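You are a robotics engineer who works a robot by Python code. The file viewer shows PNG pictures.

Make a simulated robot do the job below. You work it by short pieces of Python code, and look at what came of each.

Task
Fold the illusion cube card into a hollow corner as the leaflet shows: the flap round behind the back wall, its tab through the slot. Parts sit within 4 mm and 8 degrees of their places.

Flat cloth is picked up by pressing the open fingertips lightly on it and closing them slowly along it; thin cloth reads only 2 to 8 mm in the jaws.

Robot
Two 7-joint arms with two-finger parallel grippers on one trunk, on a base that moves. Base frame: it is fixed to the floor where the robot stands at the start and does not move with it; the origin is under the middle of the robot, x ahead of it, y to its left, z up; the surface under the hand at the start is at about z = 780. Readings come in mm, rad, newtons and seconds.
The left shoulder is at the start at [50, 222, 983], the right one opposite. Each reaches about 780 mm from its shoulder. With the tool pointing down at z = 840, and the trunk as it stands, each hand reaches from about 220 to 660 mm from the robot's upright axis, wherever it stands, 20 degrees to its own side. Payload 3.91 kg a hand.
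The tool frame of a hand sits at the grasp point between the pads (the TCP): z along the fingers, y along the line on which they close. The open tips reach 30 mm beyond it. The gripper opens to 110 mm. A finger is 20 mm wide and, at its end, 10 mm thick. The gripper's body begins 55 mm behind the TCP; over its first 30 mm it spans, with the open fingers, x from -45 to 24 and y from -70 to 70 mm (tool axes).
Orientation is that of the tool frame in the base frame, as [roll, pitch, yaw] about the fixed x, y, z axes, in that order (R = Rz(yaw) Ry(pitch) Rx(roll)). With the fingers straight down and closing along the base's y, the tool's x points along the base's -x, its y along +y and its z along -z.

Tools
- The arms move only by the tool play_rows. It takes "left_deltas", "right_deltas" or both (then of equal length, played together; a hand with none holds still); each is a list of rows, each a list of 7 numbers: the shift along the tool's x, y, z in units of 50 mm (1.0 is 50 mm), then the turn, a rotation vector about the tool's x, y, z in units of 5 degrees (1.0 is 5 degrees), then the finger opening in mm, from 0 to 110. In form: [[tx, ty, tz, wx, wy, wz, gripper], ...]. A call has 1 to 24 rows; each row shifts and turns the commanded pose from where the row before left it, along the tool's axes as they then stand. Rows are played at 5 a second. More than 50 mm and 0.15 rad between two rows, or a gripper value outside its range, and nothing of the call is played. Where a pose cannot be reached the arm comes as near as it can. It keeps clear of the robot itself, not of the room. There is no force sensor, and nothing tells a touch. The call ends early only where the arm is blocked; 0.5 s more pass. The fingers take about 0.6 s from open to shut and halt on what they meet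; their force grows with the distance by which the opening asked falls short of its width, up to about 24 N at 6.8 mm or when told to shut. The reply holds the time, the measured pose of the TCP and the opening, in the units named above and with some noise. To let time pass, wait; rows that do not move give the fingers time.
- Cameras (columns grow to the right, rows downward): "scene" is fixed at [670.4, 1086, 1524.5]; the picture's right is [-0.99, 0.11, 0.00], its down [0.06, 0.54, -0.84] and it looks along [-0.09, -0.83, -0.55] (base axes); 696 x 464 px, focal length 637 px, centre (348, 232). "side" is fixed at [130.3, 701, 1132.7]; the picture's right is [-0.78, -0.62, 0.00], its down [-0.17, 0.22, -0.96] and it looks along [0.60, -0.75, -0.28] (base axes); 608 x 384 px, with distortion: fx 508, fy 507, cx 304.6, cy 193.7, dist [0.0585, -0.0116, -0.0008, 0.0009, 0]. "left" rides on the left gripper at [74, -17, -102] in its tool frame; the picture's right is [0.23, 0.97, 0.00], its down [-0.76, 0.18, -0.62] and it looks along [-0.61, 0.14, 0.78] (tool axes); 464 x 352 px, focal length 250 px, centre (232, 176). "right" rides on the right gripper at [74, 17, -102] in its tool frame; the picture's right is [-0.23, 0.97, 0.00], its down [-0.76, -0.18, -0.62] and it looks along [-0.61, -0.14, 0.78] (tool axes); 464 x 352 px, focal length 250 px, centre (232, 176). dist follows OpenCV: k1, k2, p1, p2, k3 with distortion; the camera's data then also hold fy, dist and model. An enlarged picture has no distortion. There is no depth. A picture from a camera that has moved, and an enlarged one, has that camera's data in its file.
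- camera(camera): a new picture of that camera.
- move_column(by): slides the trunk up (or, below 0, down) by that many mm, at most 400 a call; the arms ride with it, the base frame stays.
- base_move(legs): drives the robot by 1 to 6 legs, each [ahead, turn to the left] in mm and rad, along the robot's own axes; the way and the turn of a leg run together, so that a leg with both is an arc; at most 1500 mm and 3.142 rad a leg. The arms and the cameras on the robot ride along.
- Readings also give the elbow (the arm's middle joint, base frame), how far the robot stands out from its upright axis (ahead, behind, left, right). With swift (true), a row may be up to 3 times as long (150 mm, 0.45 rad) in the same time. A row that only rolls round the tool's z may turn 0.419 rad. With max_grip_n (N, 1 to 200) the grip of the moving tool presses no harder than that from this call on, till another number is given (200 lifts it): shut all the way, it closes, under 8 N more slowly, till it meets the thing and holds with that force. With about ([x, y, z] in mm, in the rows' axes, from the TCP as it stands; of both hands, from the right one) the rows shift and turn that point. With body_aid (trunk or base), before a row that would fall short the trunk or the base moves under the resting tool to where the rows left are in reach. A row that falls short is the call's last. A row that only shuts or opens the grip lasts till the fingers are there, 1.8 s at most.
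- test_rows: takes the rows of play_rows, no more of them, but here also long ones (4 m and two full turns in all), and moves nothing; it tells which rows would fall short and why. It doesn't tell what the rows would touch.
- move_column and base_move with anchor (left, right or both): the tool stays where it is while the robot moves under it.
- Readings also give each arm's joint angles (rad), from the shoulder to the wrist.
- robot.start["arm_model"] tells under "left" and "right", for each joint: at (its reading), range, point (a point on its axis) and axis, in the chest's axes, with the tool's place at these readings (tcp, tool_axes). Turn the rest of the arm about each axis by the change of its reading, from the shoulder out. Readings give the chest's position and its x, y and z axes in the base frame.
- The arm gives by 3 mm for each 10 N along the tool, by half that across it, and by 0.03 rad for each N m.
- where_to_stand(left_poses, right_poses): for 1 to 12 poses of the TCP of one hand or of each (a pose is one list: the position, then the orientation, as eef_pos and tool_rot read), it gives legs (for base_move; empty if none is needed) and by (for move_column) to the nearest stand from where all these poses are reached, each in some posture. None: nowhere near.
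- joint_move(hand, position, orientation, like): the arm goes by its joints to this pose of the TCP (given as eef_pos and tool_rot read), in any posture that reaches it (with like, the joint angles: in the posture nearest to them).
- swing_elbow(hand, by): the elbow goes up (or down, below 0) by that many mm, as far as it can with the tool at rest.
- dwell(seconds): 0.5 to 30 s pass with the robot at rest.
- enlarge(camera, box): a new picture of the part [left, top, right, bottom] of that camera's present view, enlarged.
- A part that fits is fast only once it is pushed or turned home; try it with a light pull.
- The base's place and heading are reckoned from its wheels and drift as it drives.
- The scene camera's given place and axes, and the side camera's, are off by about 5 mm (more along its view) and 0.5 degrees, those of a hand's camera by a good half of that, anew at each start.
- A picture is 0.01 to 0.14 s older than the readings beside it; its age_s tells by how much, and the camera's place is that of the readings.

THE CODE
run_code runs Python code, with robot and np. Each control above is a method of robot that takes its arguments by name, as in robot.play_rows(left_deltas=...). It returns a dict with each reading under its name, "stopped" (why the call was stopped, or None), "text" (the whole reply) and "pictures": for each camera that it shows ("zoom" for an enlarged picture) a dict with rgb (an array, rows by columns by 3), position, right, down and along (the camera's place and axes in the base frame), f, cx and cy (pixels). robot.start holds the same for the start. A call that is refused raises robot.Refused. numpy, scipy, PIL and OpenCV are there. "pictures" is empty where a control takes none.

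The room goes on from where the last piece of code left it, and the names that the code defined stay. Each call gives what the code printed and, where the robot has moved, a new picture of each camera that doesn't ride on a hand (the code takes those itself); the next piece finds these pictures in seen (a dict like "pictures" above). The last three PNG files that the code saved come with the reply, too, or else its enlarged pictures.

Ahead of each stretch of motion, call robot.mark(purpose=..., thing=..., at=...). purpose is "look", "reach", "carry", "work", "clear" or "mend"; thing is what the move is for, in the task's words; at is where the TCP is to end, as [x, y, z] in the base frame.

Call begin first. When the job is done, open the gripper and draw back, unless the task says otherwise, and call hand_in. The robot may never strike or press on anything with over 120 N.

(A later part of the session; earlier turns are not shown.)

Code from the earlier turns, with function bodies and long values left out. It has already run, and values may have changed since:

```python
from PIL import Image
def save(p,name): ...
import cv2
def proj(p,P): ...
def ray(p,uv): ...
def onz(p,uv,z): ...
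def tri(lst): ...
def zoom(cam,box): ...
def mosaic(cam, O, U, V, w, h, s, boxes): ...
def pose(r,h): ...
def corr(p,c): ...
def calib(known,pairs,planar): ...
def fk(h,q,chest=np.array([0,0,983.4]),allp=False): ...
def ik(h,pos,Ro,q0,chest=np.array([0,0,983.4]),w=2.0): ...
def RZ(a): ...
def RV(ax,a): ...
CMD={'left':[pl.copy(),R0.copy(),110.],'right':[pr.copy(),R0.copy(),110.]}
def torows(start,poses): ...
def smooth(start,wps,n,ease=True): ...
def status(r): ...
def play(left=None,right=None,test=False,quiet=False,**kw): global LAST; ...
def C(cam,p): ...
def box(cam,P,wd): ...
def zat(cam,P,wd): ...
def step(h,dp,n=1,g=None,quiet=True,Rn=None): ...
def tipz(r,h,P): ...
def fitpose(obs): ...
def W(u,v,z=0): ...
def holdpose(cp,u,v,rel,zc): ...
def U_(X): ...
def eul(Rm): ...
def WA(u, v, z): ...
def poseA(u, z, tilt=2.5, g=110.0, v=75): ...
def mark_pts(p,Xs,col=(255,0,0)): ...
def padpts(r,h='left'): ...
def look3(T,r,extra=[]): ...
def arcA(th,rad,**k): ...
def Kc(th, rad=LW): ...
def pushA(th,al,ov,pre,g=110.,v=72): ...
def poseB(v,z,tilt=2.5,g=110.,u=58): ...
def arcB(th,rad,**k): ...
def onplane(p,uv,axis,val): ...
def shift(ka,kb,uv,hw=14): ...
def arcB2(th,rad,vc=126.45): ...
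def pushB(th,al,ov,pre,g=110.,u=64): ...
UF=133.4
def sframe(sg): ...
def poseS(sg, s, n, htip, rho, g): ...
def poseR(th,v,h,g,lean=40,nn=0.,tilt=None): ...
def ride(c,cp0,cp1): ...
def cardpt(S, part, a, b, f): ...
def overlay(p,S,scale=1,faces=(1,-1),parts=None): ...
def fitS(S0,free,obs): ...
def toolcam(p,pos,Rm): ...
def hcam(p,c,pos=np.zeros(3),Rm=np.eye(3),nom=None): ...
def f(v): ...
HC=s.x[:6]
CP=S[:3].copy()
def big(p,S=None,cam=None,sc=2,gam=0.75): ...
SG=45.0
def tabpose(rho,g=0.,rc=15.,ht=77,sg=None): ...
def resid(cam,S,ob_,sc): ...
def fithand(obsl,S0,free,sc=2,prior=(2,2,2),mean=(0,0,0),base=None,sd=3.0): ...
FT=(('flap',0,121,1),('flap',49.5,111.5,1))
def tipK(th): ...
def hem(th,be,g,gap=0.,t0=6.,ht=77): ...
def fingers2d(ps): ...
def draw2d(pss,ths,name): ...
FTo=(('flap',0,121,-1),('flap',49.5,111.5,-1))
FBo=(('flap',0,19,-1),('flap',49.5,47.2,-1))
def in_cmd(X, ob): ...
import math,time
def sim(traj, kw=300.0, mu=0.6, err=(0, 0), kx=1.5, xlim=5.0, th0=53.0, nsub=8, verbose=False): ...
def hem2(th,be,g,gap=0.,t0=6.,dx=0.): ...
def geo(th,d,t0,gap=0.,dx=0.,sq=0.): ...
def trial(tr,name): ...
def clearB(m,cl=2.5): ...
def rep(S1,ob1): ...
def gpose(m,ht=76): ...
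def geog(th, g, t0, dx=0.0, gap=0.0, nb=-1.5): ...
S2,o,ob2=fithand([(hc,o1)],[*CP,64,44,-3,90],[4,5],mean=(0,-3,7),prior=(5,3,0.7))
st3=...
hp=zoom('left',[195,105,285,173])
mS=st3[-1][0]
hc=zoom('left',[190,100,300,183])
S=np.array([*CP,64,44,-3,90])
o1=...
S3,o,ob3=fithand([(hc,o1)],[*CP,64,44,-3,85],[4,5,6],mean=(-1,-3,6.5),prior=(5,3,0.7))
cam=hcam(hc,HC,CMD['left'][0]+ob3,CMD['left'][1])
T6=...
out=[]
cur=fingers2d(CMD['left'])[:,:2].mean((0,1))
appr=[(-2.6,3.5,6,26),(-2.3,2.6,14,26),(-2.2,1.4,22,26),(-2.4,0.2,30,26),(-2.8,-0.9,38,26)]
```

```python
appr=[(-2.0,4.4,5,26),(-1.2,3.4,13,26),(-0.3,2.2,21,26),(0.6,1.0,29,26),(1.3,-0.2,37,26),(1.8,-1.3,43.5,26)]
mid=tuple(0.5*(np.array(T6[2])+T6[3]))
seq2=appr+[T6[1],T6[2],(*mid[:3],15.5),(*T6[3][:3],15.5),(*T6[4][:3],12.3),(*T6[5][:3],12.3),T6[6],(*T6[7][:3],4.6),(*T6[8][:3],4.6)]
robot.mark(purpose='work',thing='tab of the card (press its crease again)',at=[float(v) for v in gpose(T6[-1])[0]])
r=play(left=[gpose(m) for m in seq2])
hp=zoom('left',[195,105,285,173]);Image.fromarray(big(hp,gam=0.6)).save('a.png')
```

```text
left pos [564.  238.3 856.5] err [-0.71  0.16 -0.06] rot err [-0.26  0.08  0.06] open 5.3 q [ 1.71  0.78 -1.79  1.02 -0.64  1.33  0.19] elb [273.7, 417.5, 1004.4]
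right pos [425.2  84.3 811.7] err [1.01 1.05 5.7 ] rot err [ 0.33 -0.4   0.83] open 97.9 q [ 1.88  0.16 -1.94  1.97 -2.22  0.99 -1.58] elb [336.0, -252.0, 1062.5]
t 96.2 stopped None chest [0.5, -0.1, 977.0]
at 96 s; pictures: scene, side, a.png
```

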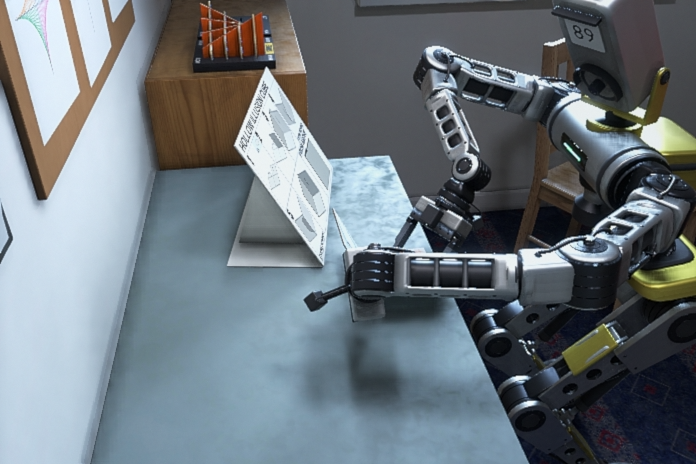

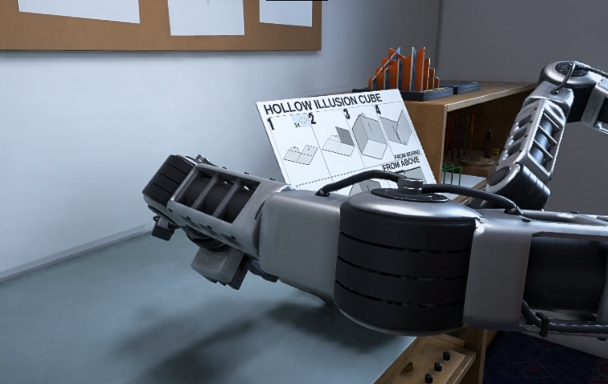

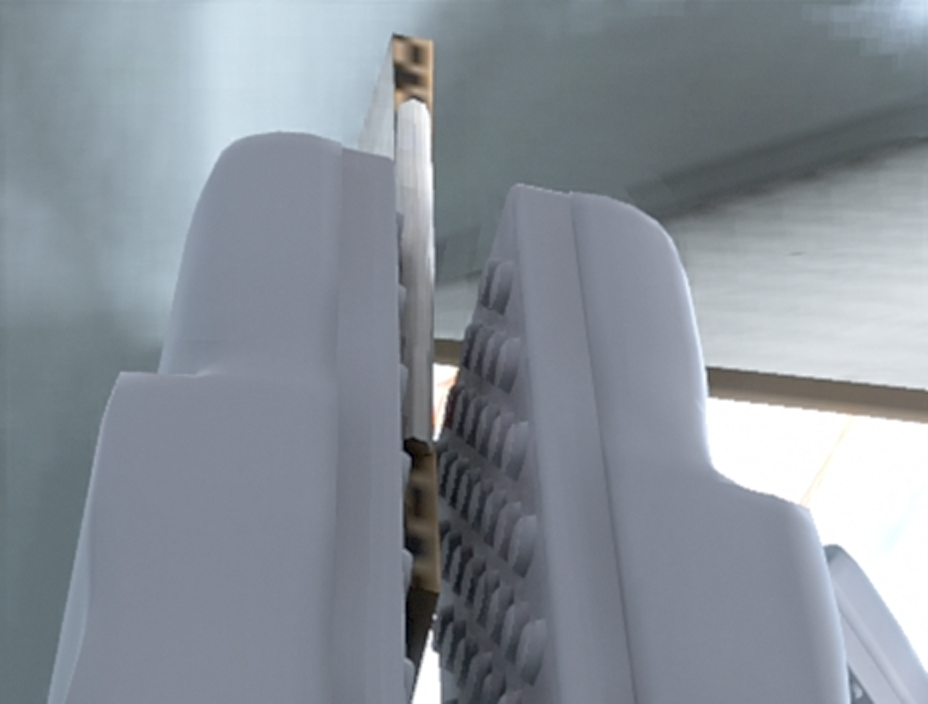

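```python
robot.dwell(seconds=3)
mS=T6[-1]
r=play(left=[gpose((mS[0]+0.7,mS[1]+1.7,0,12)),gpose((mS[0]+1.5,mS[1]+3.2,0,19)),gpose((mS[0]+2,mS[1]+4.3,0,26))])
hc=zoom('left',[190,100,300,183])
Image.fromarray(big(hc)).save('b.png')
```

```text
left pos [567.3 235.  861. ] err [ 0.3  -0.27  1.44] rot err [-0.27  0.2   0.06] open 26.3 q [ 1.71  0.77 -1.79  1.01 -0.64  1.34  0.2 ] elb [274.2, 414.5, 1006.1]
right pos [425.2  84.2 811.7] err [1.01 0.95 5.7 ] rot err [ 0.4  -0.36  0.74] open 97.9 q [ 1.88  0.16 -1.94  1.97 -2.22  1.   -1.58] elb [336.0, -252.0, 1062.5]
t 100.0 stopped None chest [0.4, -0.1, 977.0]
at 100 s; pictures: scene, side, b.png
```

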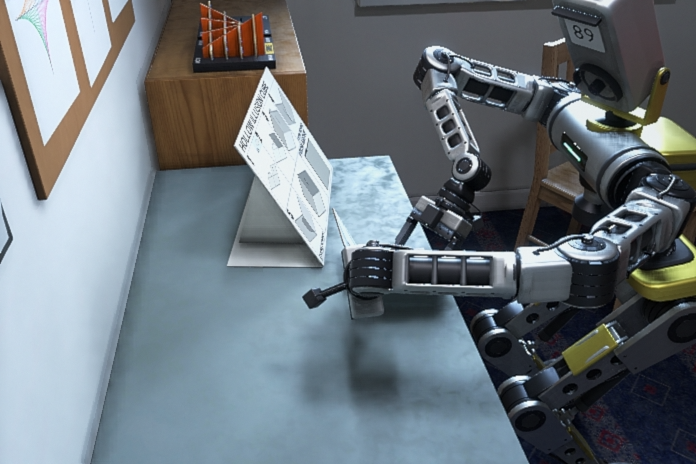

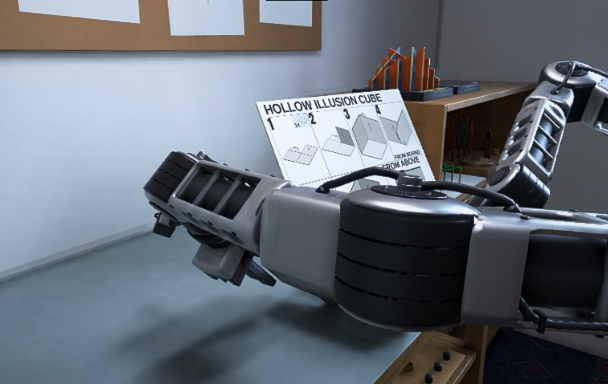

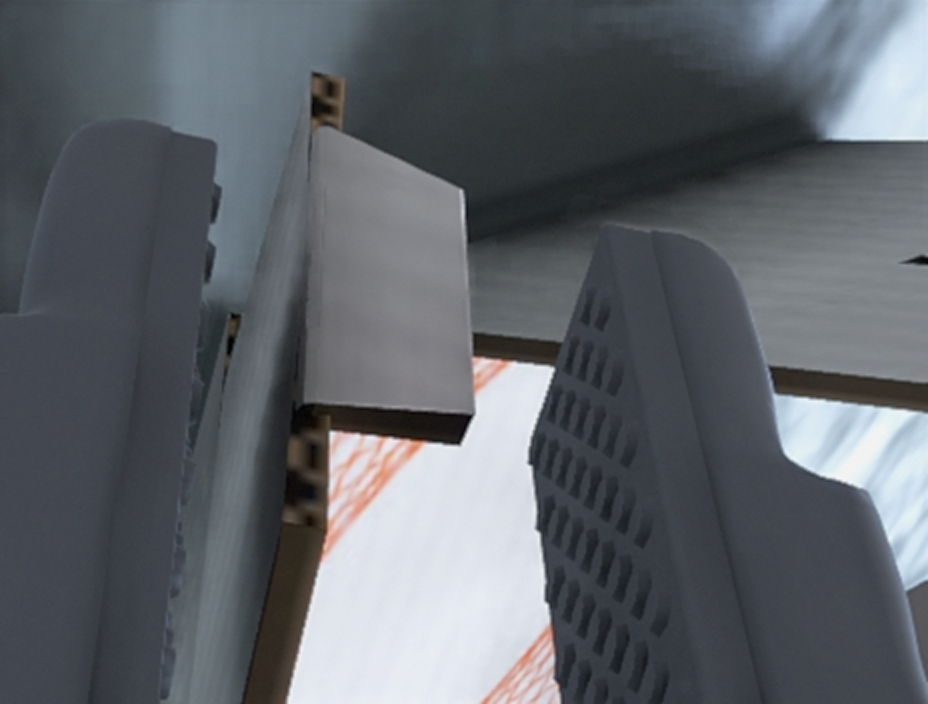

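```python
o1=[(('flap',49.5,111.5,-1),(282,521)),(('flap',49.5,111.5,1),(326,529)),(('flap',49.5,47.2,-1),(312,71)),(('flap',49.5,47.2,1),(345,77)),(*FTo,(243,700)),(*FT,(288,700)),(('side',UF,0,-1),(229,312)),
 (('tab',11,95.6,-1),(474,415)),(('tab',11,95.6,1),(461,444)),(('tab',11,63.5,-1),(464,189))]
S3,o,ob3=fithand([(hc,o1)],[*CP,64,44,-3,92],[4,5,6],mean=(-1,-3,6.5),prior=(5,3,0.7))
cam=hcam(hc,HC,CMD['left'][0]+ob3,CMD['left'][1])
Image.fromarray(big(hc,S3,cam)).save('b.png');rep(S3,ob3)
for th in(86,90,94,98):
    S_=S3.copy();S_[6]=th;P=proj(cam,[cardpt(S_,'tab',*x) for x in((0,98,-1),(11,95.6,-1),(0,61,-1),(11,63.5,-1))])*2
    print(th,P[1]-P[0],P[3]-P[2])
print('seen',np.array([474,415])-[315,403],np.array([464,189])-[330,126])
hw=robot.camera(camera='left')['pictures']['left'];Image.fromarray(big(hw,S3,hcam(hw,HC,CMD['left'][0]+ob3,CMD['left'][1]))).save('a.png')
k1=zat('scene',WA(130,70,60),140);Image.fromarray(np.hstack([k1['rgb'],overlay(C('scene',k1),S3)])).save('c.png')
```

```text
offset s,n,h [-0.67 -2.18  5.25] S [396.77  26.02   3.15  64.    44.44  -2.27  95.86] sd [0.32 0.32 0.51 0.14 0.39 0.99] res px [-1. -3.  3. -2. -2.  4. -1.  6.  3.  0.  3. -8.  3. -4.  1.  2. -2.  2.]
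('flap', 49.5, 88, 0) [-1.27 -0.24 85.03] tool [ 2.24 -5.28 20.97]
('tab', 11, 88, -1) [-0.51 10.83 85.13] tool [ 2.65  5.8  20.87]
('flap', 30, 95, -1) [-20.81  -0.99  92.02] tool [-17.27  -6.64  13.98]
('flap', 4.5, 88, -1) [-46.29   0.09  85.03] tool [-42.77  -6.37  20.97]
('flap', 4.5, 115, -1) [-46.29  -0.18 112.03] tool [-42.76  -6.63  -6.03]
86 [166.87   3.31] [139.77  34.46]
90 [164.23  13.13] [137.62  43.41]
94 [160.82  22.73] [134.81  52.16]
98 [156.65  32.05] [131.35  60.67]
seen [159  12] [134  63]
at 100 s; pictures: b.png, a.png, c.png
```

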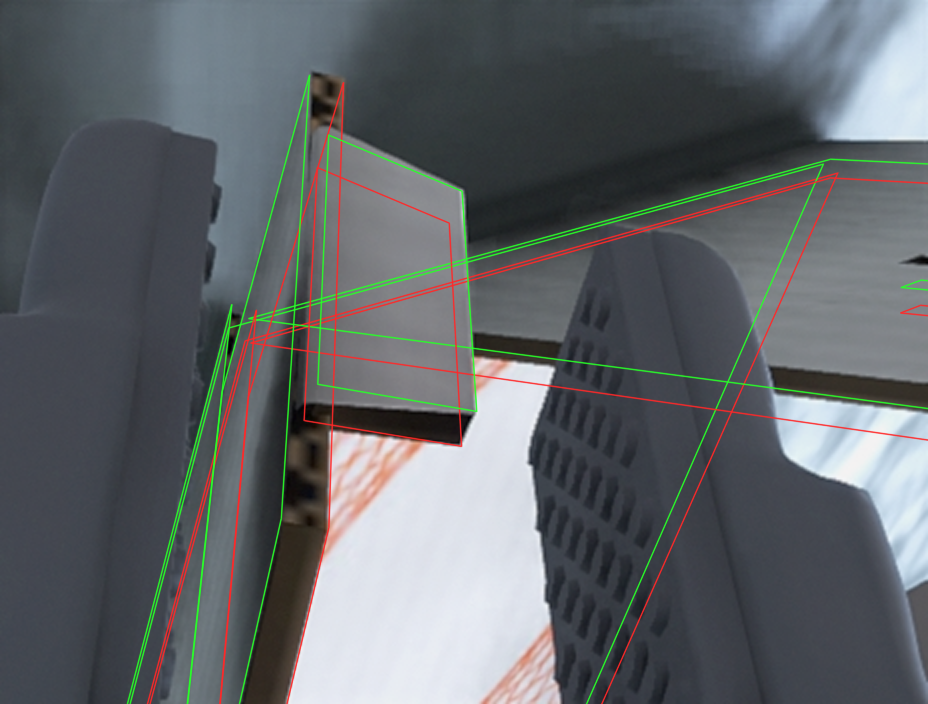

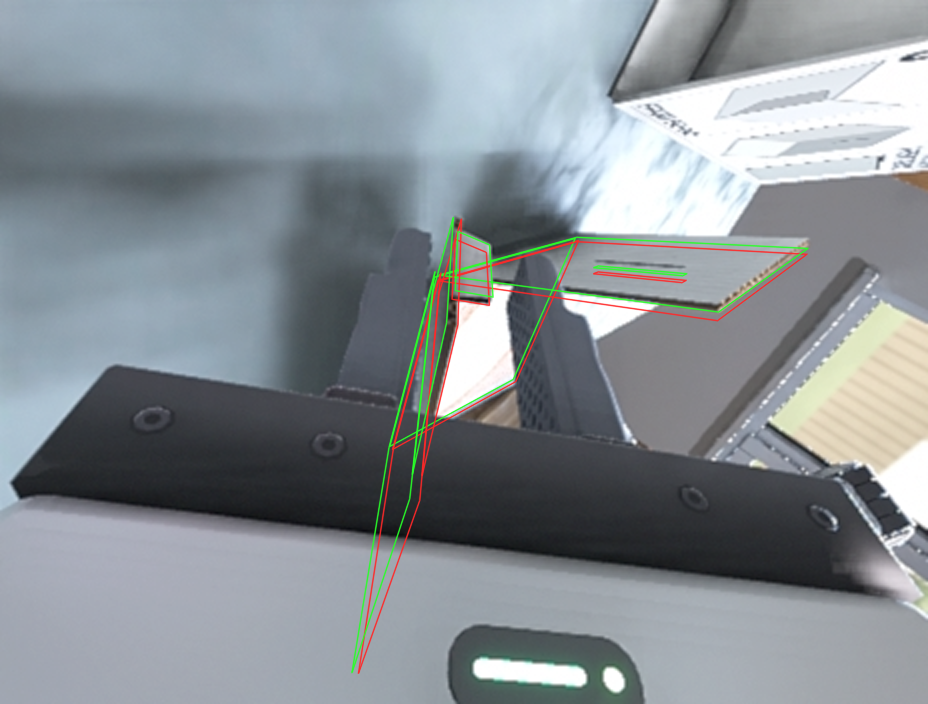

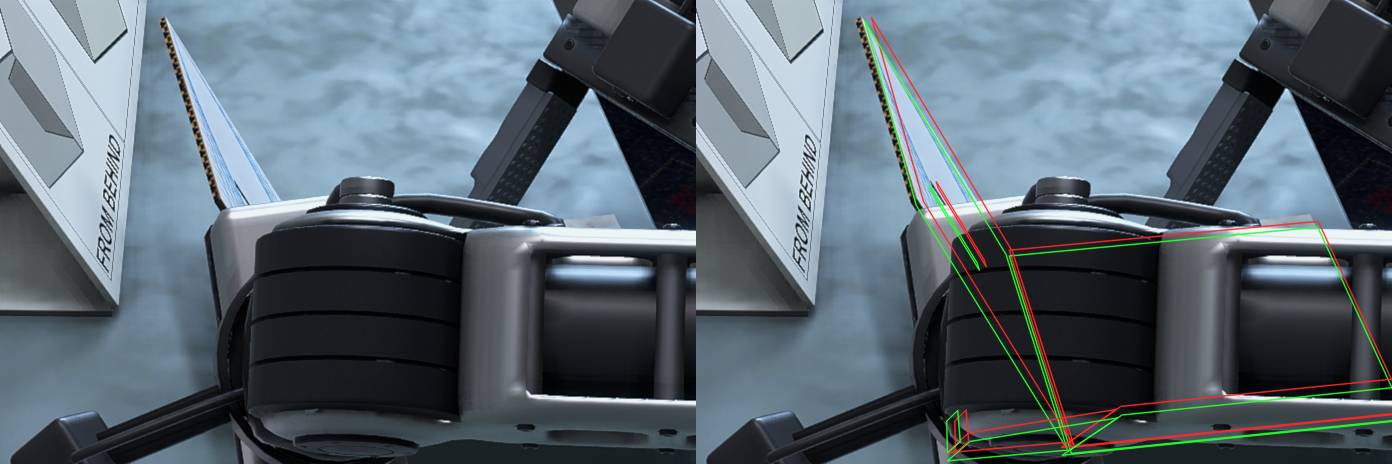

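```python
SG=44.4;es,eh,en=sframe(45);OFF=0.7*es+2.2*en-5.7*eh
def fpose(m,ht=88,sg=None): return poseS(SG if sg is None else sg,UF+m[0],m[1],ht,-m[2],m[3])
def pinchF(rho,g=0.,rc=31.,sg=None):
    r_=np.radians(rho);return fpose((rc*np.cos(r_),rc*np.sin(r_),-rho,g),sg=sg)
def tipF(ph):
    t=np.radians(ph);return np.array([49.5*np.cos(t)+1.5*np.sin(t),49.5*np.sin(t)-1.5*np.cos(t)])
def geoF(ph,d,t0,gap=0.,nb=-1.5,dx=0.,gapB=0.):
    K=tipF(ph)+[dx,0];v=K-np.array([-d,nb]);L_=np.linalg.norm(v);be=math.degrees(math.atan2(v[0],v[1])-math.asin(t0/L_));g=math.sqrt(L_**2-t0**2)+gap
    b_=np.radians(be);c_=np.array([np.sin(b_),np.cos(b_)]);t_=np.array([np.cos(b_),-np.sin(b_)])
    Mm=K+(gap-g/2)*c_+(10-t0)*t_;return (Mm[0],Mm[1],be,g)
def drawF(ms,phs,name):
    ims=[]
    for m,ph_ in zip(ms,phs):
        im=np.full((200,200,3),255,np.uint8);T_=lambda P:np.int32(np.array([105+1.3*np.array(P)[...,0],135-1.3*np.array(P)[...,1]]).T)
        t=np.radians(ph_);e=49.5*np.array([np.cos(t),np.sin(t)])
        cv2.polylines(im,[T_([(-80,0),(0,0),e,e+11*np.array([np.cos(t+1.62),np.sin(t+1.62)])])],False,(0,0,0),3)
        b_=np.radians(m[2]);c_=np.array([np.sin(b_),np.cos(b_)]);t_=np.array([np.cos(b_),-np.sin(b_)])
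        for sg_,col in((1,(255,0,0)),(-1,(0,0,255))):
            cv2.polylines(im,[T_([np.array(m[:2])+x*t_+sg_*(m[3]/2+y)*c_ for x,y in((-10,0),(10,0),(10,15),(-10,15))])],True,col,1)
        ims.append(im)
    while len(ims)%7:ims.append(np.full((200,200,3),255,np.uint8))
    Image.fromarray(np.vstack([np.hstack(ims[i:i+7]) for i in range(0,len(ims),7)])).save(name)
def pm(rho,g=0.,rc=31.): r_=np.radians(rho);return (rc*np.cos(r_),rc*np.sin(r_),-rho,g)
endF=geoF(55,22,7,gap=9,nb=-6.5);print(endF)
unF=[pm(x) for x in (106,99,91,83,75,67)]+[pm(59,10),pm(52,26)]
rs=np.linspace(44.5,-endF[2],12)
for i,x in enumerate(rs):
    w_=(i+1)/len(rs);cc=np.array([18,24.])*(1-w_)**2+np.array([7.0,27])*2*w_*(1-w_)+np.array(endF[:2])*w_**2
    unF.append((cc[0],cc[1],-x,min(endF[3]+0,44+18*i)))
hemF=[geoF(55,22,7,gap=2,nb=-3),geoF(62,22,7),geoF(73,22,7),geoF(85,22,7),geoF(97,24,7),geoF(110,29,7),geoF(123,35,7),geoF(136,42,7),geoF(148,49,7),geoF(158,53,7),geoF(164,54.6,7)]
print(np.array(hemF))
drawF(unF+hemF,[106,99,91,83,75,67,59]+[55]*13+[55,62,73,85,97,110,123,136,148,158,164],'a.png')
cur=fingers2d(CMD['left'])[:,:2].mean((0,1));print(cur)
toP=[fpose((42,4,2,28),ht=84),fpose((34,3,2,28),ht=87),fpose((31,0.5,2,20)),fpose((31,-0.7,2,0)),fpose((31,-0.7,2,0))]
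rh=[3,10,18,26,34,42,50,58,66,74,82,90,98,105,109]
rot=[pinchF(x,sg=SG-3*min(1,x/50)) for x in rh]
print(robot.test_rows(left_deltas=torows(CMD['left'],toP+rot))['text'])
```

```text
(np.float64(11.645082570800163), np.float64(15.536736317941452), 42.379361734034426, 77.9130112046105)
[[  9.15  14.51  44.41  68.62]
 [  6.26  16.57  40.06  64.03]
 [  2.49  19.3   31.53  61.08]
 [ -2.06  21.43  21.8   57.38]
 [ -7.95  22.38  13.56  53.96]
 [-15.82  21.91   7.53  49.88]
 [-23.86  20.08   2.99  44.26]
 [-31.78  16.91   0.67  37.05]
 [-38.59  12.82   1.61  29.21]
 [-42.67   9.02   1.77  21.66]
 [-44.39   6.63   1.48  16.77]]
[-2.14  3.66]
every row is in reach
at 100 s; pictures: scene, side, a.png
```

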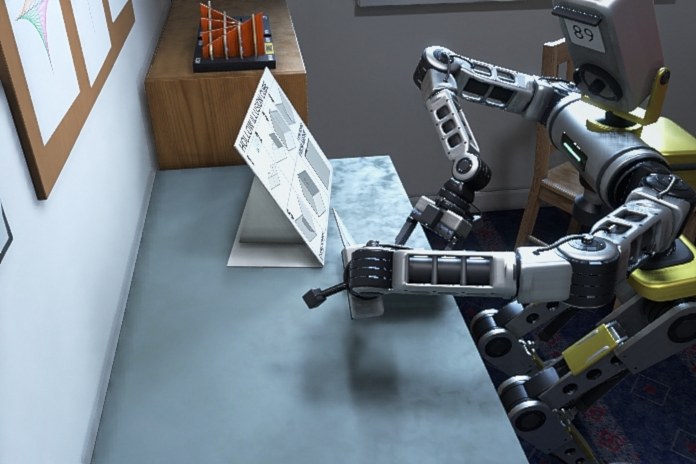

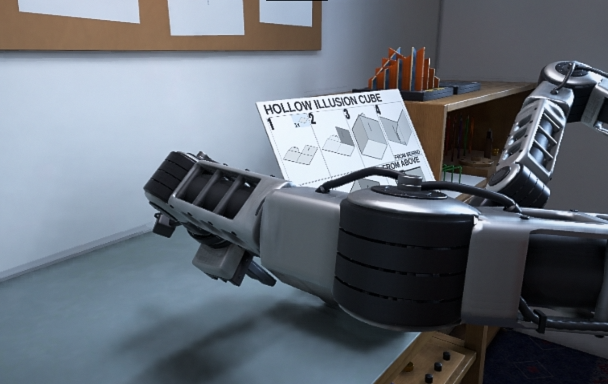

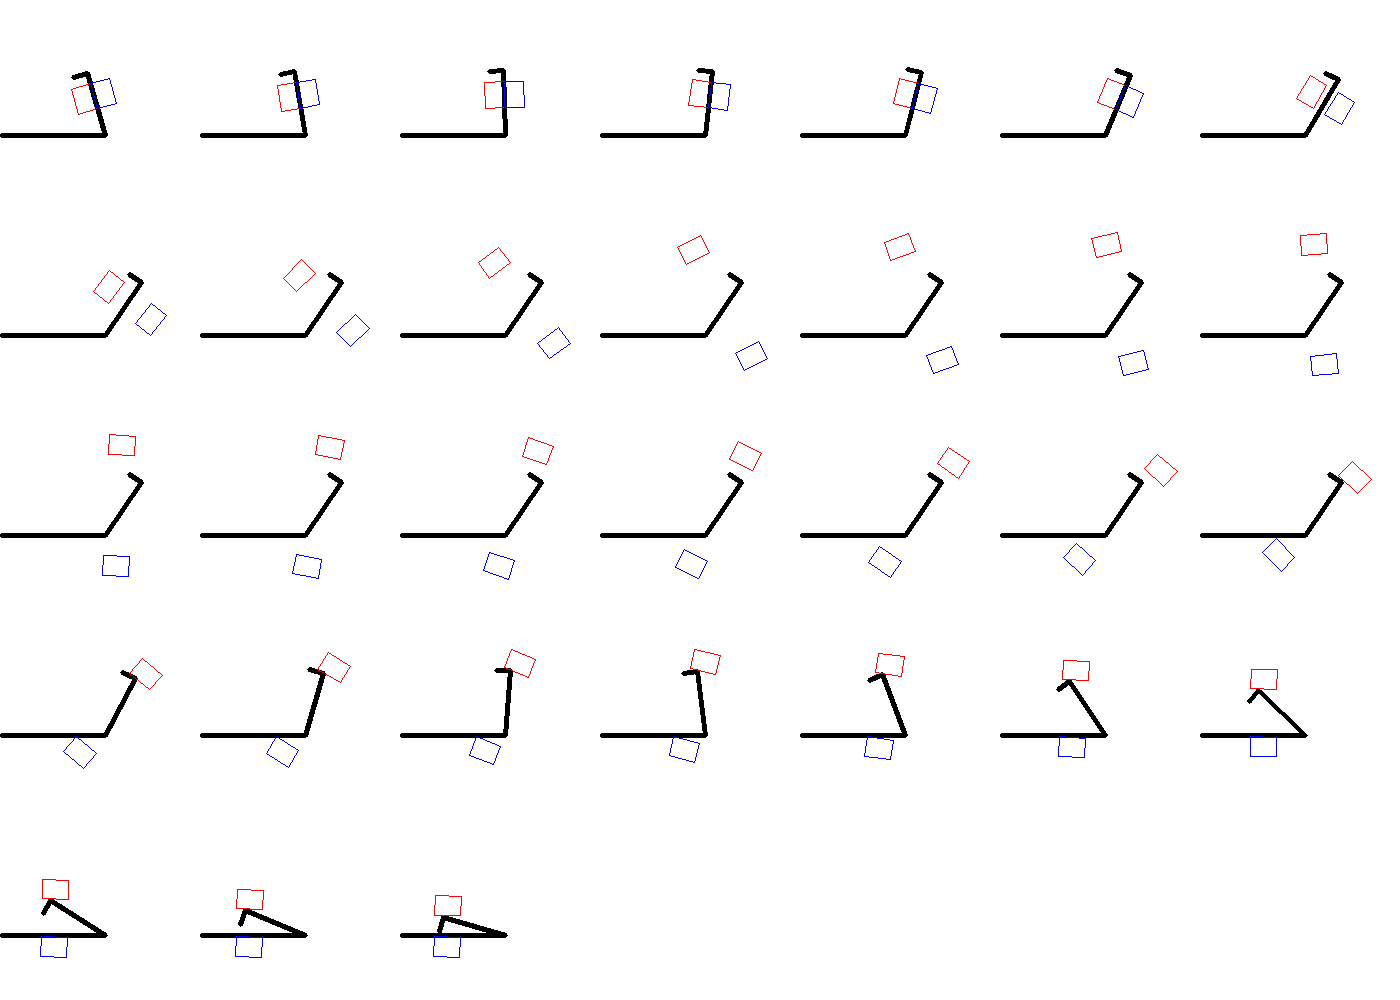

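```python
robot.mark(purpose='reach',thing='flap of the card',at=[float(v) for v in toP[-1][0]])
r=play(left=toP,quiet=True);print(r['left_opening'])
if r['left_opening']<3.5:
    robot.mark(purpose='work',thing='flap of the card (bend at its crease)',at=[float(v) for v in rot[-1][0]])
    r=play(left=rot)
hw=robot.camera(camera='left')['pictures']['left'];S=np.array([*CP,64,41.4,109,93])
Image.fromarray(big(hw,S,hcam(hw,HC,CMD['left'][0]-RZ(CP[2])@OFF,CMD['left'][1]))).save('a.png');Image.fromarray(big(hw)).save('b.png')
```

```text
2.4
left pos [509.8 225.9 880.8] err [-0.19  0.23  0.35] rot err [-0.41  0.01  0.38] open 2.4 q [ 1.54  0.99 -1.44  1.39 -0.83  1.3  -1.51] elb [228.1, 463.2, 975.8]
right pos [425.4  84.4 811.7] err [1.21 1.15 5.7 ] rot err [ 0.33 -0.33  0.41] open 97.9 q [ 1.88  0.15 -1.95  1.96 -2.23  1.   -1.57] elb [331.7, -246.3, 1062.0]
t 104.7 stopped None chest [-1.6, -0.6, 979.8]
at 105 s; pictures: scene, side, a.png, b.png
```

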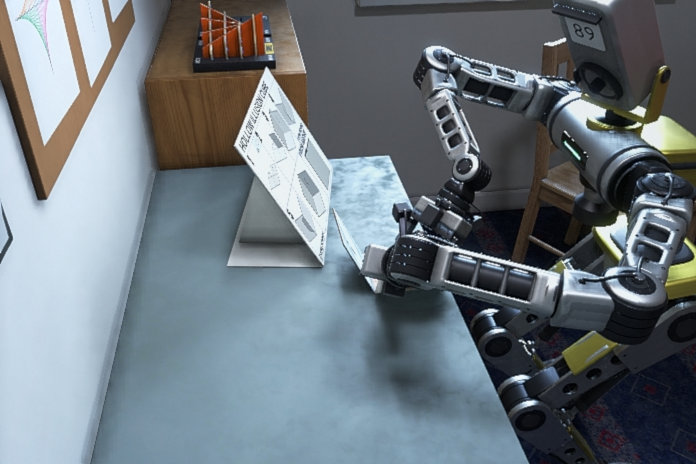

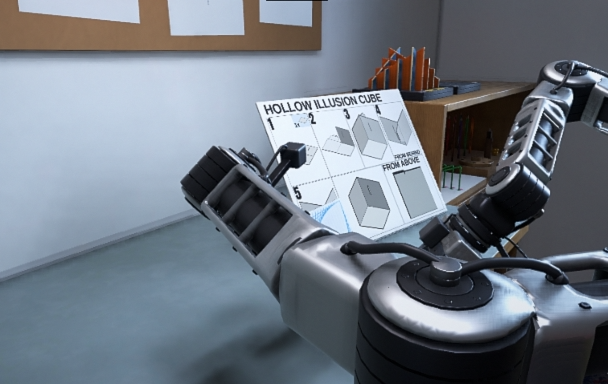

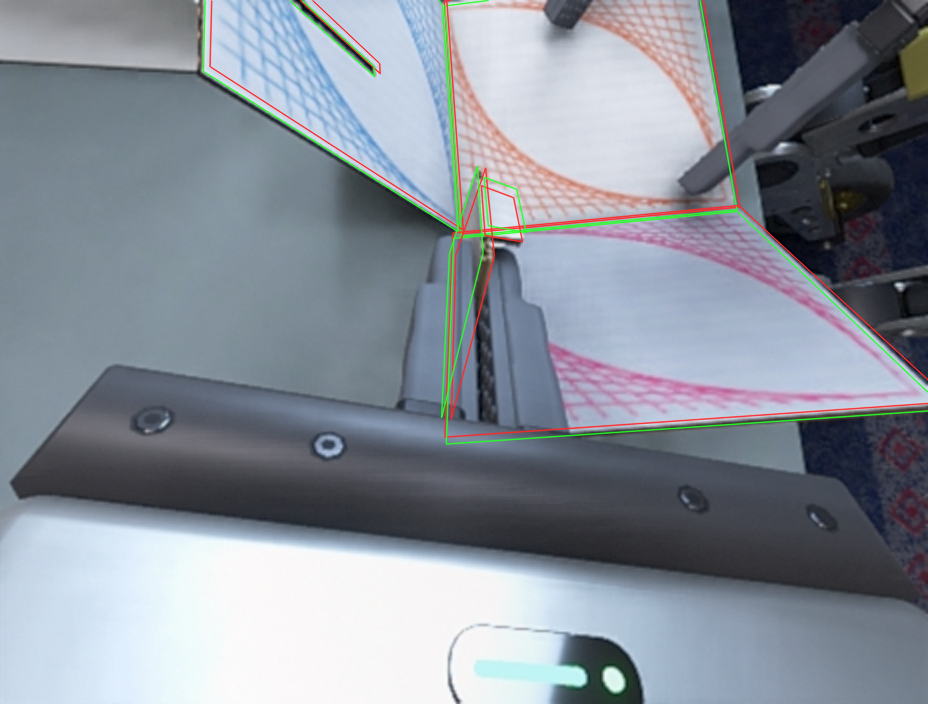

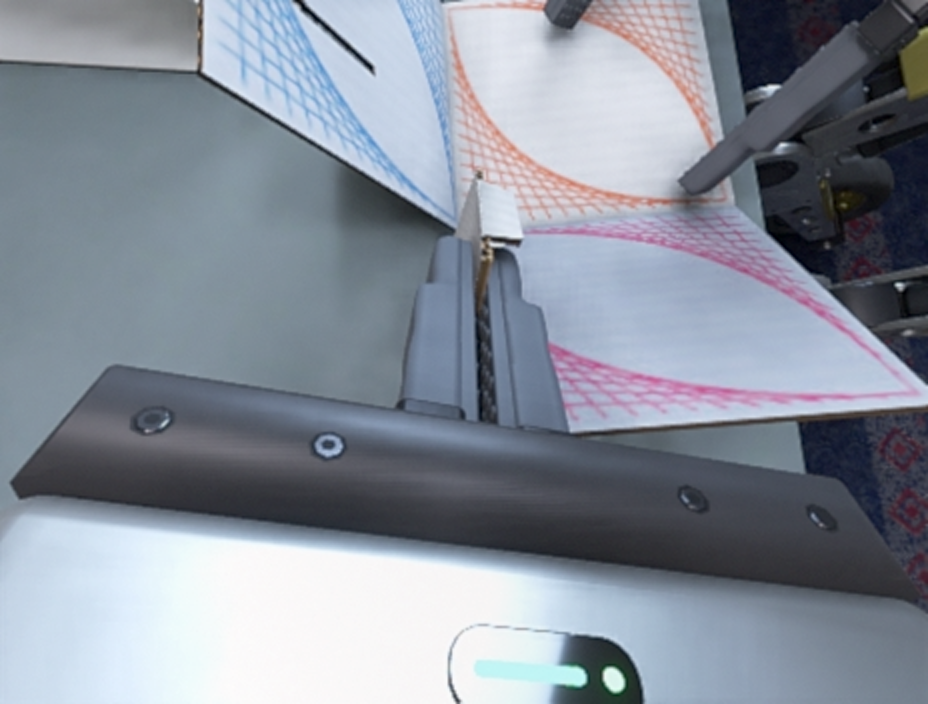

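```python
endF=geoF(55,40,7,gap=9,nb=-6.5);print(endF)
unF=[pm(x) for x in (106,99,91,83,75,67)]+[pm(59,10),pm(52,28)]
rs=np.linspace(44.5,-endF[2],13)
for i,x in enumerate(rs):
    w_=(i+1)/len(rs);cc=np.array([17,24.])*(1-w_)**2+np.array([4.0,26])*2*w_*(1-w_)+np.array(endF[:2])*w_**2
    unF.append((cc[0],cc[1],-x,min(endF[3],46+18*i)))
drawF(unF,[106,99,91,83,75,67,59]+[55]*14,'c.png')
sgs=[41.4]*4+[42,42.6,43.2,43.8]+[44.4]*13
path=[fpose(m,sg=s_) for m,s_ in zip(unF,sgs)]
t_=robot.test_rows(left_deltas=torows(CMD['left'],path))['text'];print(t_)
if 'every row' in t_:
    robot.mark(purpose='work',thing='flap of the card (jaws astride its crease)',at=[float(v) for v in path[-1][0]])
    r=play(left=path)
    hc=zoom('left',[120,70,360,252]);S=np.array([*CP,64,44.4,55,93])
    Image.fromarray(big(hc)).save('a.png');Image.fromarray(big(hc,S,hcam(hc,HC,CMD['left'][0]-RZ(CP[2])@OFF,CMD['left'][1]))).save('b.png')
```

```text
(np.float64(2.3731404520202233), np.float64(14.290644509924913), 51.63290591429634, 92.25473279793734)
every row is in reach
left pos [521.8 230.7 874.4] err [-0.35 -0.83  1.2 ] rot err [-0.15  0.04 -0.1 ] open 92.0 q [ 1.87  0.92 -1.96  1.31 -0.58  1.22  1.12] elb [237.6, 447.1, 1031.5]
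right pos [425.5  84.4 811.7] err [1.31 1.15 5.7 ] rot err [ 0.33 -0.4   0.26] open 97.9 q [ 1.89  0.15 -1.95  1.96 -2.22  1.   -1.57] elb [331.7, -246.3, 1062.0]
t 109.4 stopped None chest [-1.1, -1.7, 977.9]
at 109 s; pictures: scene, side, c.png, a.png, b.png
```

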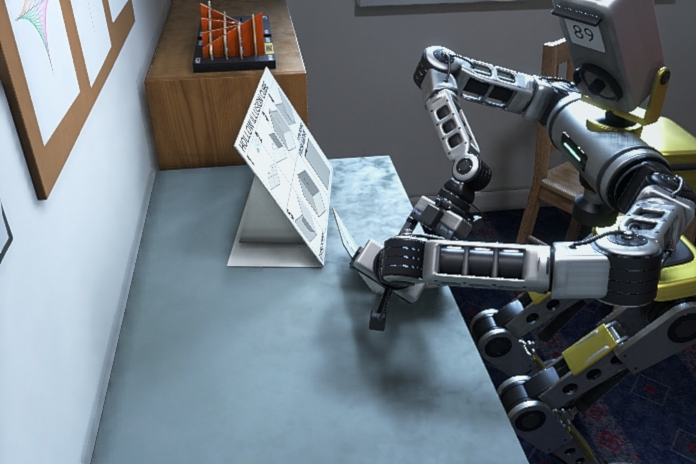

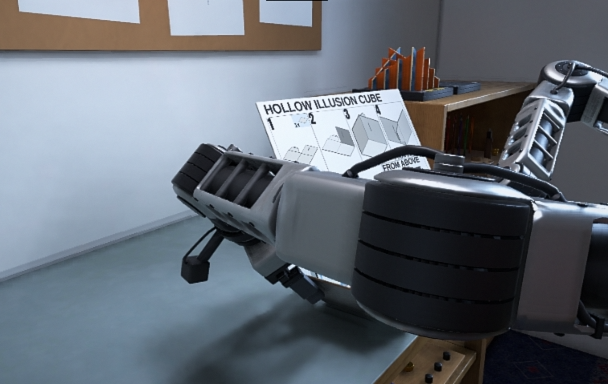

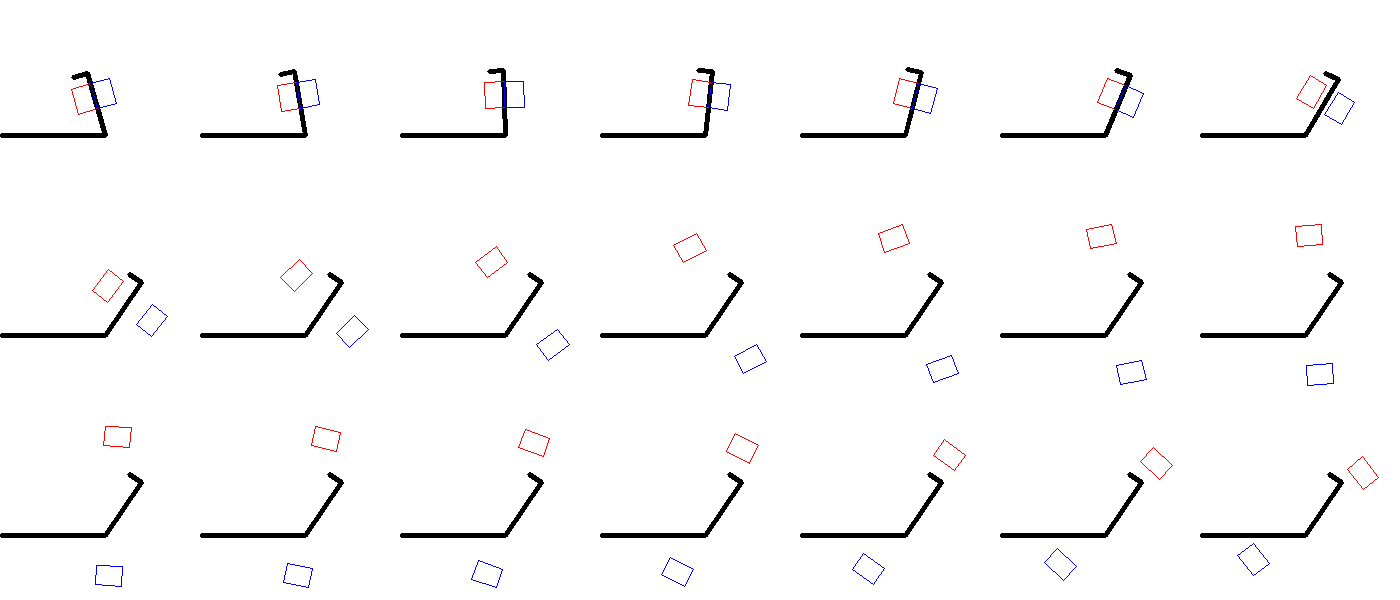

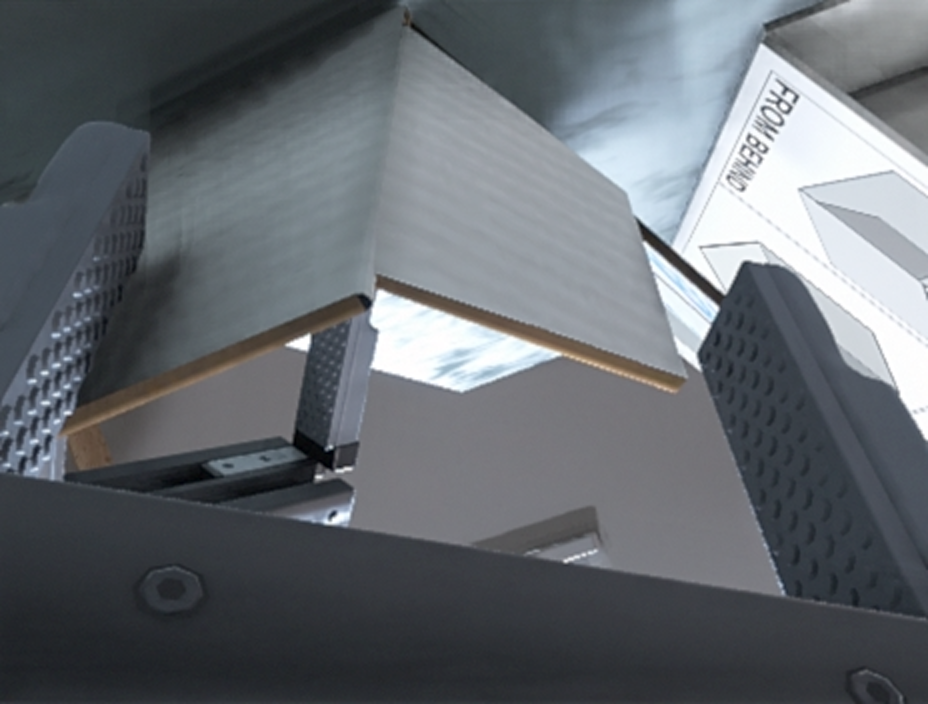

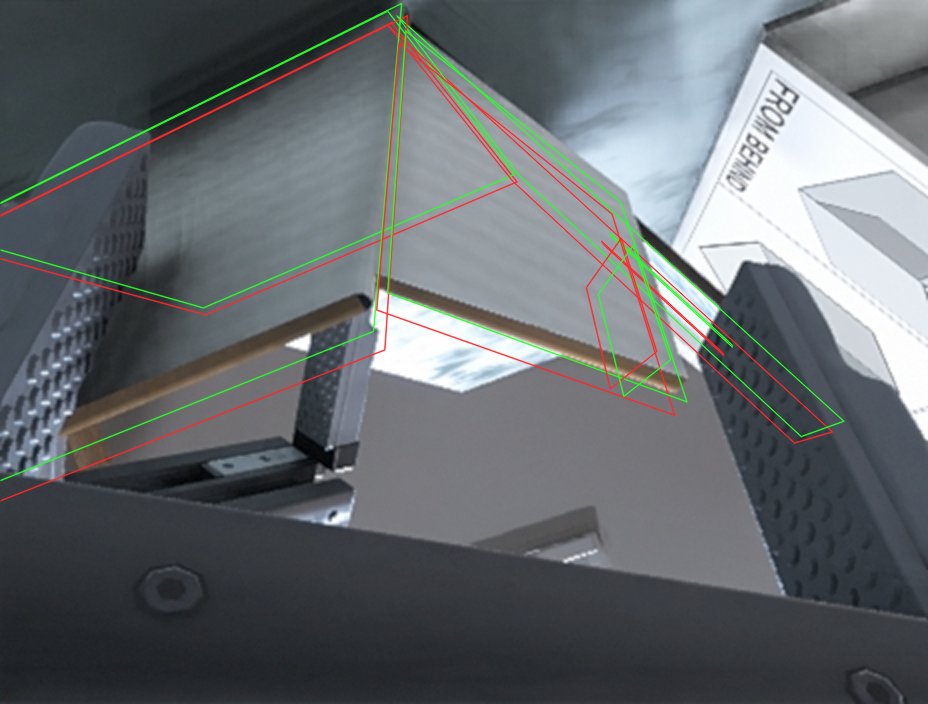

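```python
STo=(('side',0,129.6,-1),('side',UF,129.6,-1));STi=(('side',0,129.6,1),('side',UF,129.6,1))
o1=[(('flap',49.5,111.5,-1),(688,377)),(('flap',49.5,111.5,1),(677,391)),(('flap',49.5,47.2,-1),(626,191)),(*FTo,(380,275)),(*STo,(85,407)),(*STo,(355,294)),(*STi,(85,428)),(*FBo,(440,48))]
S4,o,ob4=fithand([(hc,o1)],[*CP,64,43,55,93],[4,5],mean=(-0.7,-2.2,5.7),prior=(1.5,1,1))
Image.fromarray(big(hc,S4,hcam(hc,HC,CMD['left'][0]+ob4,CMD['left'][1]))).save('b.png')
for pt in [('side',UF,100,0),('flap',49.5,100,-1),('side',93,100,-1),('side',93,129,-1)]:
    print(pt,in_cmd(cardpt(S4,*pt),ob4)+[49.5,0,0],'tool',CMD['left'][1].T@(cardpt(S4,*pt)-ob4-CMD['left'][0]))
```

```text
offset s,n,h [-0.39 -1.91  4.86] S [396.77  26.02   3.15  64.    42.06  52.28  93.  ] sd [0.35 0.69 0.75 0.3  0.58] res px [ 1. -0. -1.  0. -2. -2.  6. -0. -2. -2. -6.]
('side', 133.4, 100, 0) [ -0.31  -4.37 100.76] tool [ 12.96 -13.69  17.24]
('flap', 49.5, 100, -1) [ 31.11  33.87 102.33] tool [ 2.49 34.69 15.67]
('side', 93, 100, -1) [-40.71  -5.82 100.7 ] tool [-10.98 -46.26  17.3 ]
('side', 93, 129, -1) [-40.71  -7.   129.68] tool [-10.05 -47.   -11.68]
at 109 s; pictures: b.png
```

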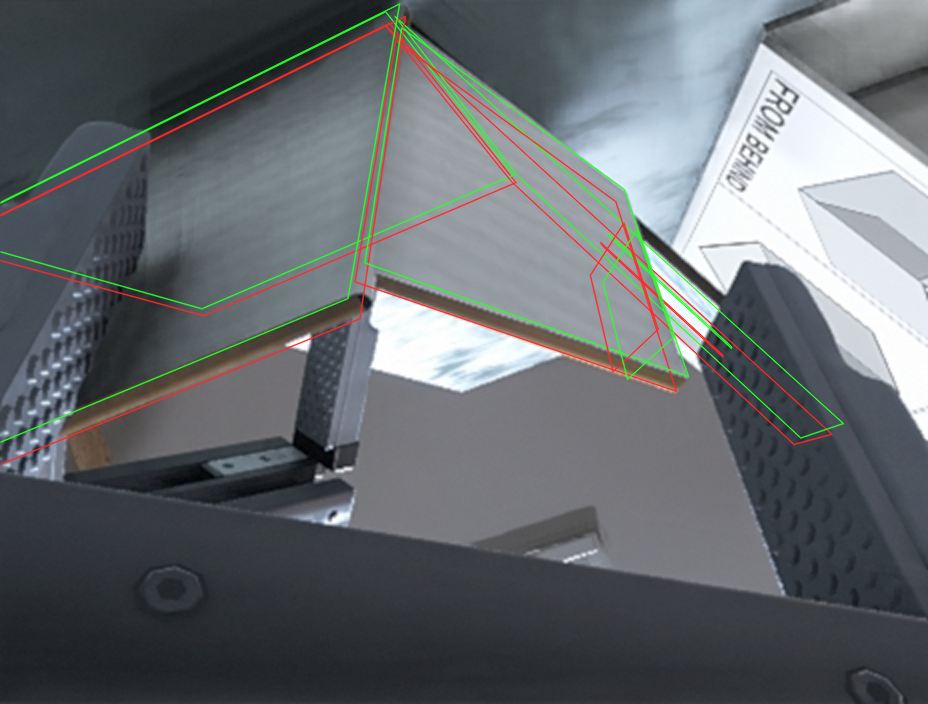

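```python
SG=42.4;OFF=0.4*es+1.9*en-5.0*eh
hemF=[geoF(52.5,40,7,gap=4,nb=-2.5),geoF(54,40,7)]+[geoF(ph_,d_,7,dx=dx) for ph_,d_,dx in [(60,40,-.3),(68,40,-.5),(77,40,-.7),(86,40,-.8),(95,39,-.8),(104,39,-.8),(113,40,-.8),(122,42,-.7),(131,45,-.6),(140,48,-.5),(148,51,-.3),(155,53,0),(160,54,0),(164,55,0)]]
hemF[-1]=(*hemF[-1][:3],15.7)
print(np.array(hemF))
path=[fpose(m) for m in hemF]
t_=robot.test_rows(left_deltas=torows(CMD['left'],path))['text'];print(t_)
if 'every row' in t_:
    robot.mark(purpose='work',thing='flap of the card (press its crease)',at=[float(v) for v in path[-1][0]])
    r=play(left=path)
    hc=zoom('left',[170,70,330,191]);S=np.array([*CP,64,SG,164,93])
    Image.fromarray(big(hc)).save('a.png');Image.fromarray(big(hc,S,hcam(hc,HC,CMD['left'][0]-RZ(CP[2])@OFF,CMD['left'][1]))).save('b.png')
```

```text
[[  1.01  13.72  55.31  85.9 ]
 [ -1.12  13.51  55.01  80.92]
 [ -3.07  15.23  51.35  78.59]
 [ -5.81  17.21  46.45  75.34]
 [ -9.13  18.95  40.81  71.3 ]
 [-12.6   20.16  35.04  66.92]
 [-15.59  20.89  28.3   61.63]
 [-19.13  21.01  21.97  56.63]
 [-23.14  20.5   16.31  51.7 ]
 [-27.47  19.32  11.73  46.67]
 [-32.04  17.46   8.53  41.34]
 [-36.26  15.08   5.81  35.36]
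 [-39.77  12.45   4.91  29.71]
 [-42.13   9.91   4.22  24.36]
 [-43.51   8.1    2.86  20.21]
 [-44.59   6.47   2.84  15.7 ]]
every row is in reach
left pos [473.8 237.8 866.7] err [-0.65 -0.3   1.65] rot err [-0.09  0.07  0.21] open 15.9 q [ 1.77  1.11 -1.79  1.56 -0.7   1.19  0.36] elb [196.6, 482.5, 1000.0]
right pos [425.1  84.2 811.7] err [0.91 0.95 5.7 ] rot err [ 0.22 -0.4   0.69] open 97.9 q [ 1.89  0.15 -1.95  1.97 -2.21  0.99 -1.58] elb [333.6, -251.0, 1060.9]
t 113.4 stopped None chest [-1.2, -1.7, 977.9]
at 114 s; pictures: scene, side, a.png, b.png
```

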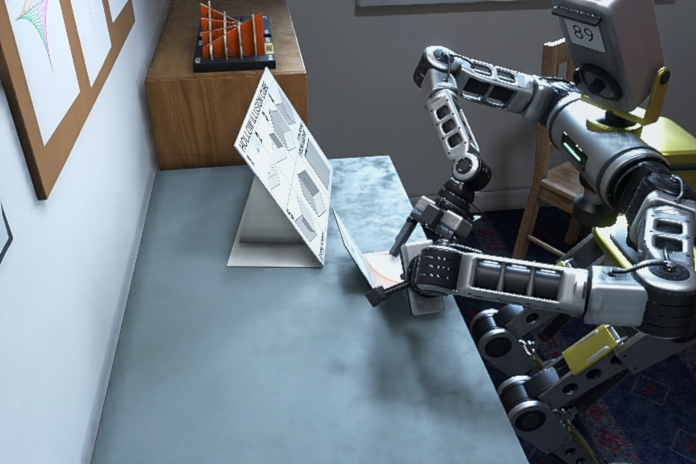

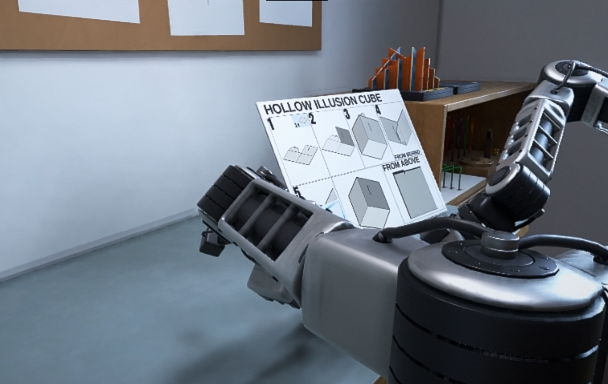

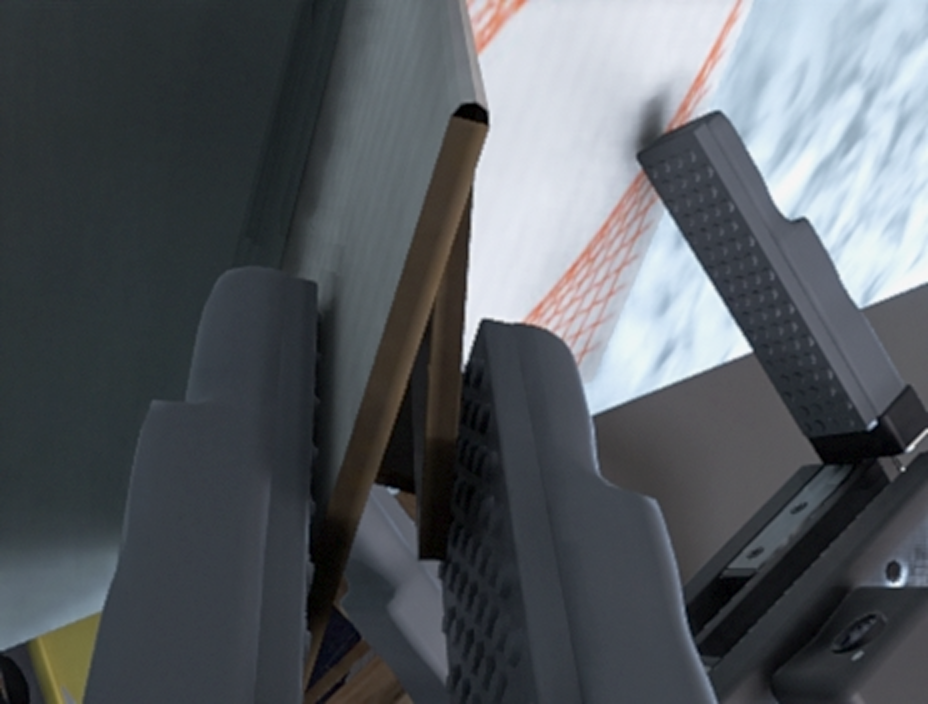

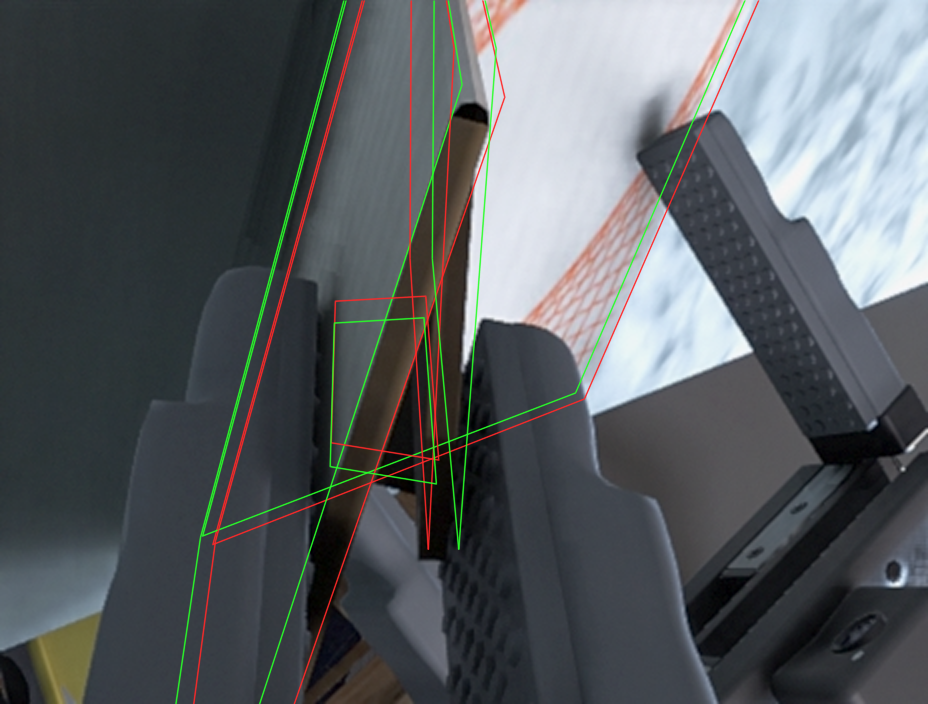

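```python
robot.dwell(seconds=9)
rel=[geoF(ph_,d_,7,gap=gp,nb=nb) for ph_,d_,gp,nb in [(157,53,0,-1.5),(146,49,0,-1.5),(133,42,0,-1.5),(120,33,0.5,-1.5),(108,25,1.5,-2),(99,20,4,-3)]]
rel+=[(-18,26.5,3,66),(-32,27,0,68),(-47,24,0,62),(-59,13,0,42)]
print(np.array(rel))
drawF(rel,[157,146,133,120,108,99,95,95,95,95],'c.png')
path=[fpose(m,ht=h_) for m,h_ in zip(rel,[88]*6+[89,92,95,97])]
robot.mark(purpose='reach',thing='side wall of the card (top edge)',at=[float(v) for v in fpose((-68,0,0,0),ht=98)[0]])
r=play(left=path[:7])
hc=zoom('left',[130,20,370,202]);S=np.array([*CP,64,SG,95,93])
Image.fromarray(big(hc)).save('a.png');Image.fromarray(big(hc,S,hcam(hc,HC,CMD['left'][0]-RZ(CP[2])@OFF,CMD['left'][1]))).save('b.png')
```

```text
[[-42.5    9.31   2.61  22.56]
 [-38.11  13.33   3.37  30.89]
 [-30.84  17.47   3.44  39.22]
 [-21.72  20.94   3.22  46.08]
 [-12.9   22.98   4.74  51.79]
 [ -6.43  24.22   7.3   57.45]
 [-18.    26.5    3.    66.  ]
 [-32.    27.     0.    68.  ]
 [-47.    24.     0.    62.  ]
 [-59.    13.     0.    42.  ]]
left pos [501.5 227.5 881.6] err [-0.21  0.69  1.08] rot err [-0.08 -0.05  0.33] open 66.1 q [ 1.78  1.01 -1.79  1.44 -0.67  1.22  0.37] elb [219.2, 464.0, 1011.9]
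right pos [425.5  85.2 811.9] err [1.31 1.95 5.9 ] rot err [ 0.26 -0.38 -0.12] open 97.9 q [ 1.88  0.15 -1.95  1.96 -2.22  1.   -1.56] elb [333.3, -250.7, 1064.6]
t 124.5 stopped None chest [-0.4, -0.6, 979.6]
at 124 s; pictures: scene, side, c.png, a.png, b.png
```

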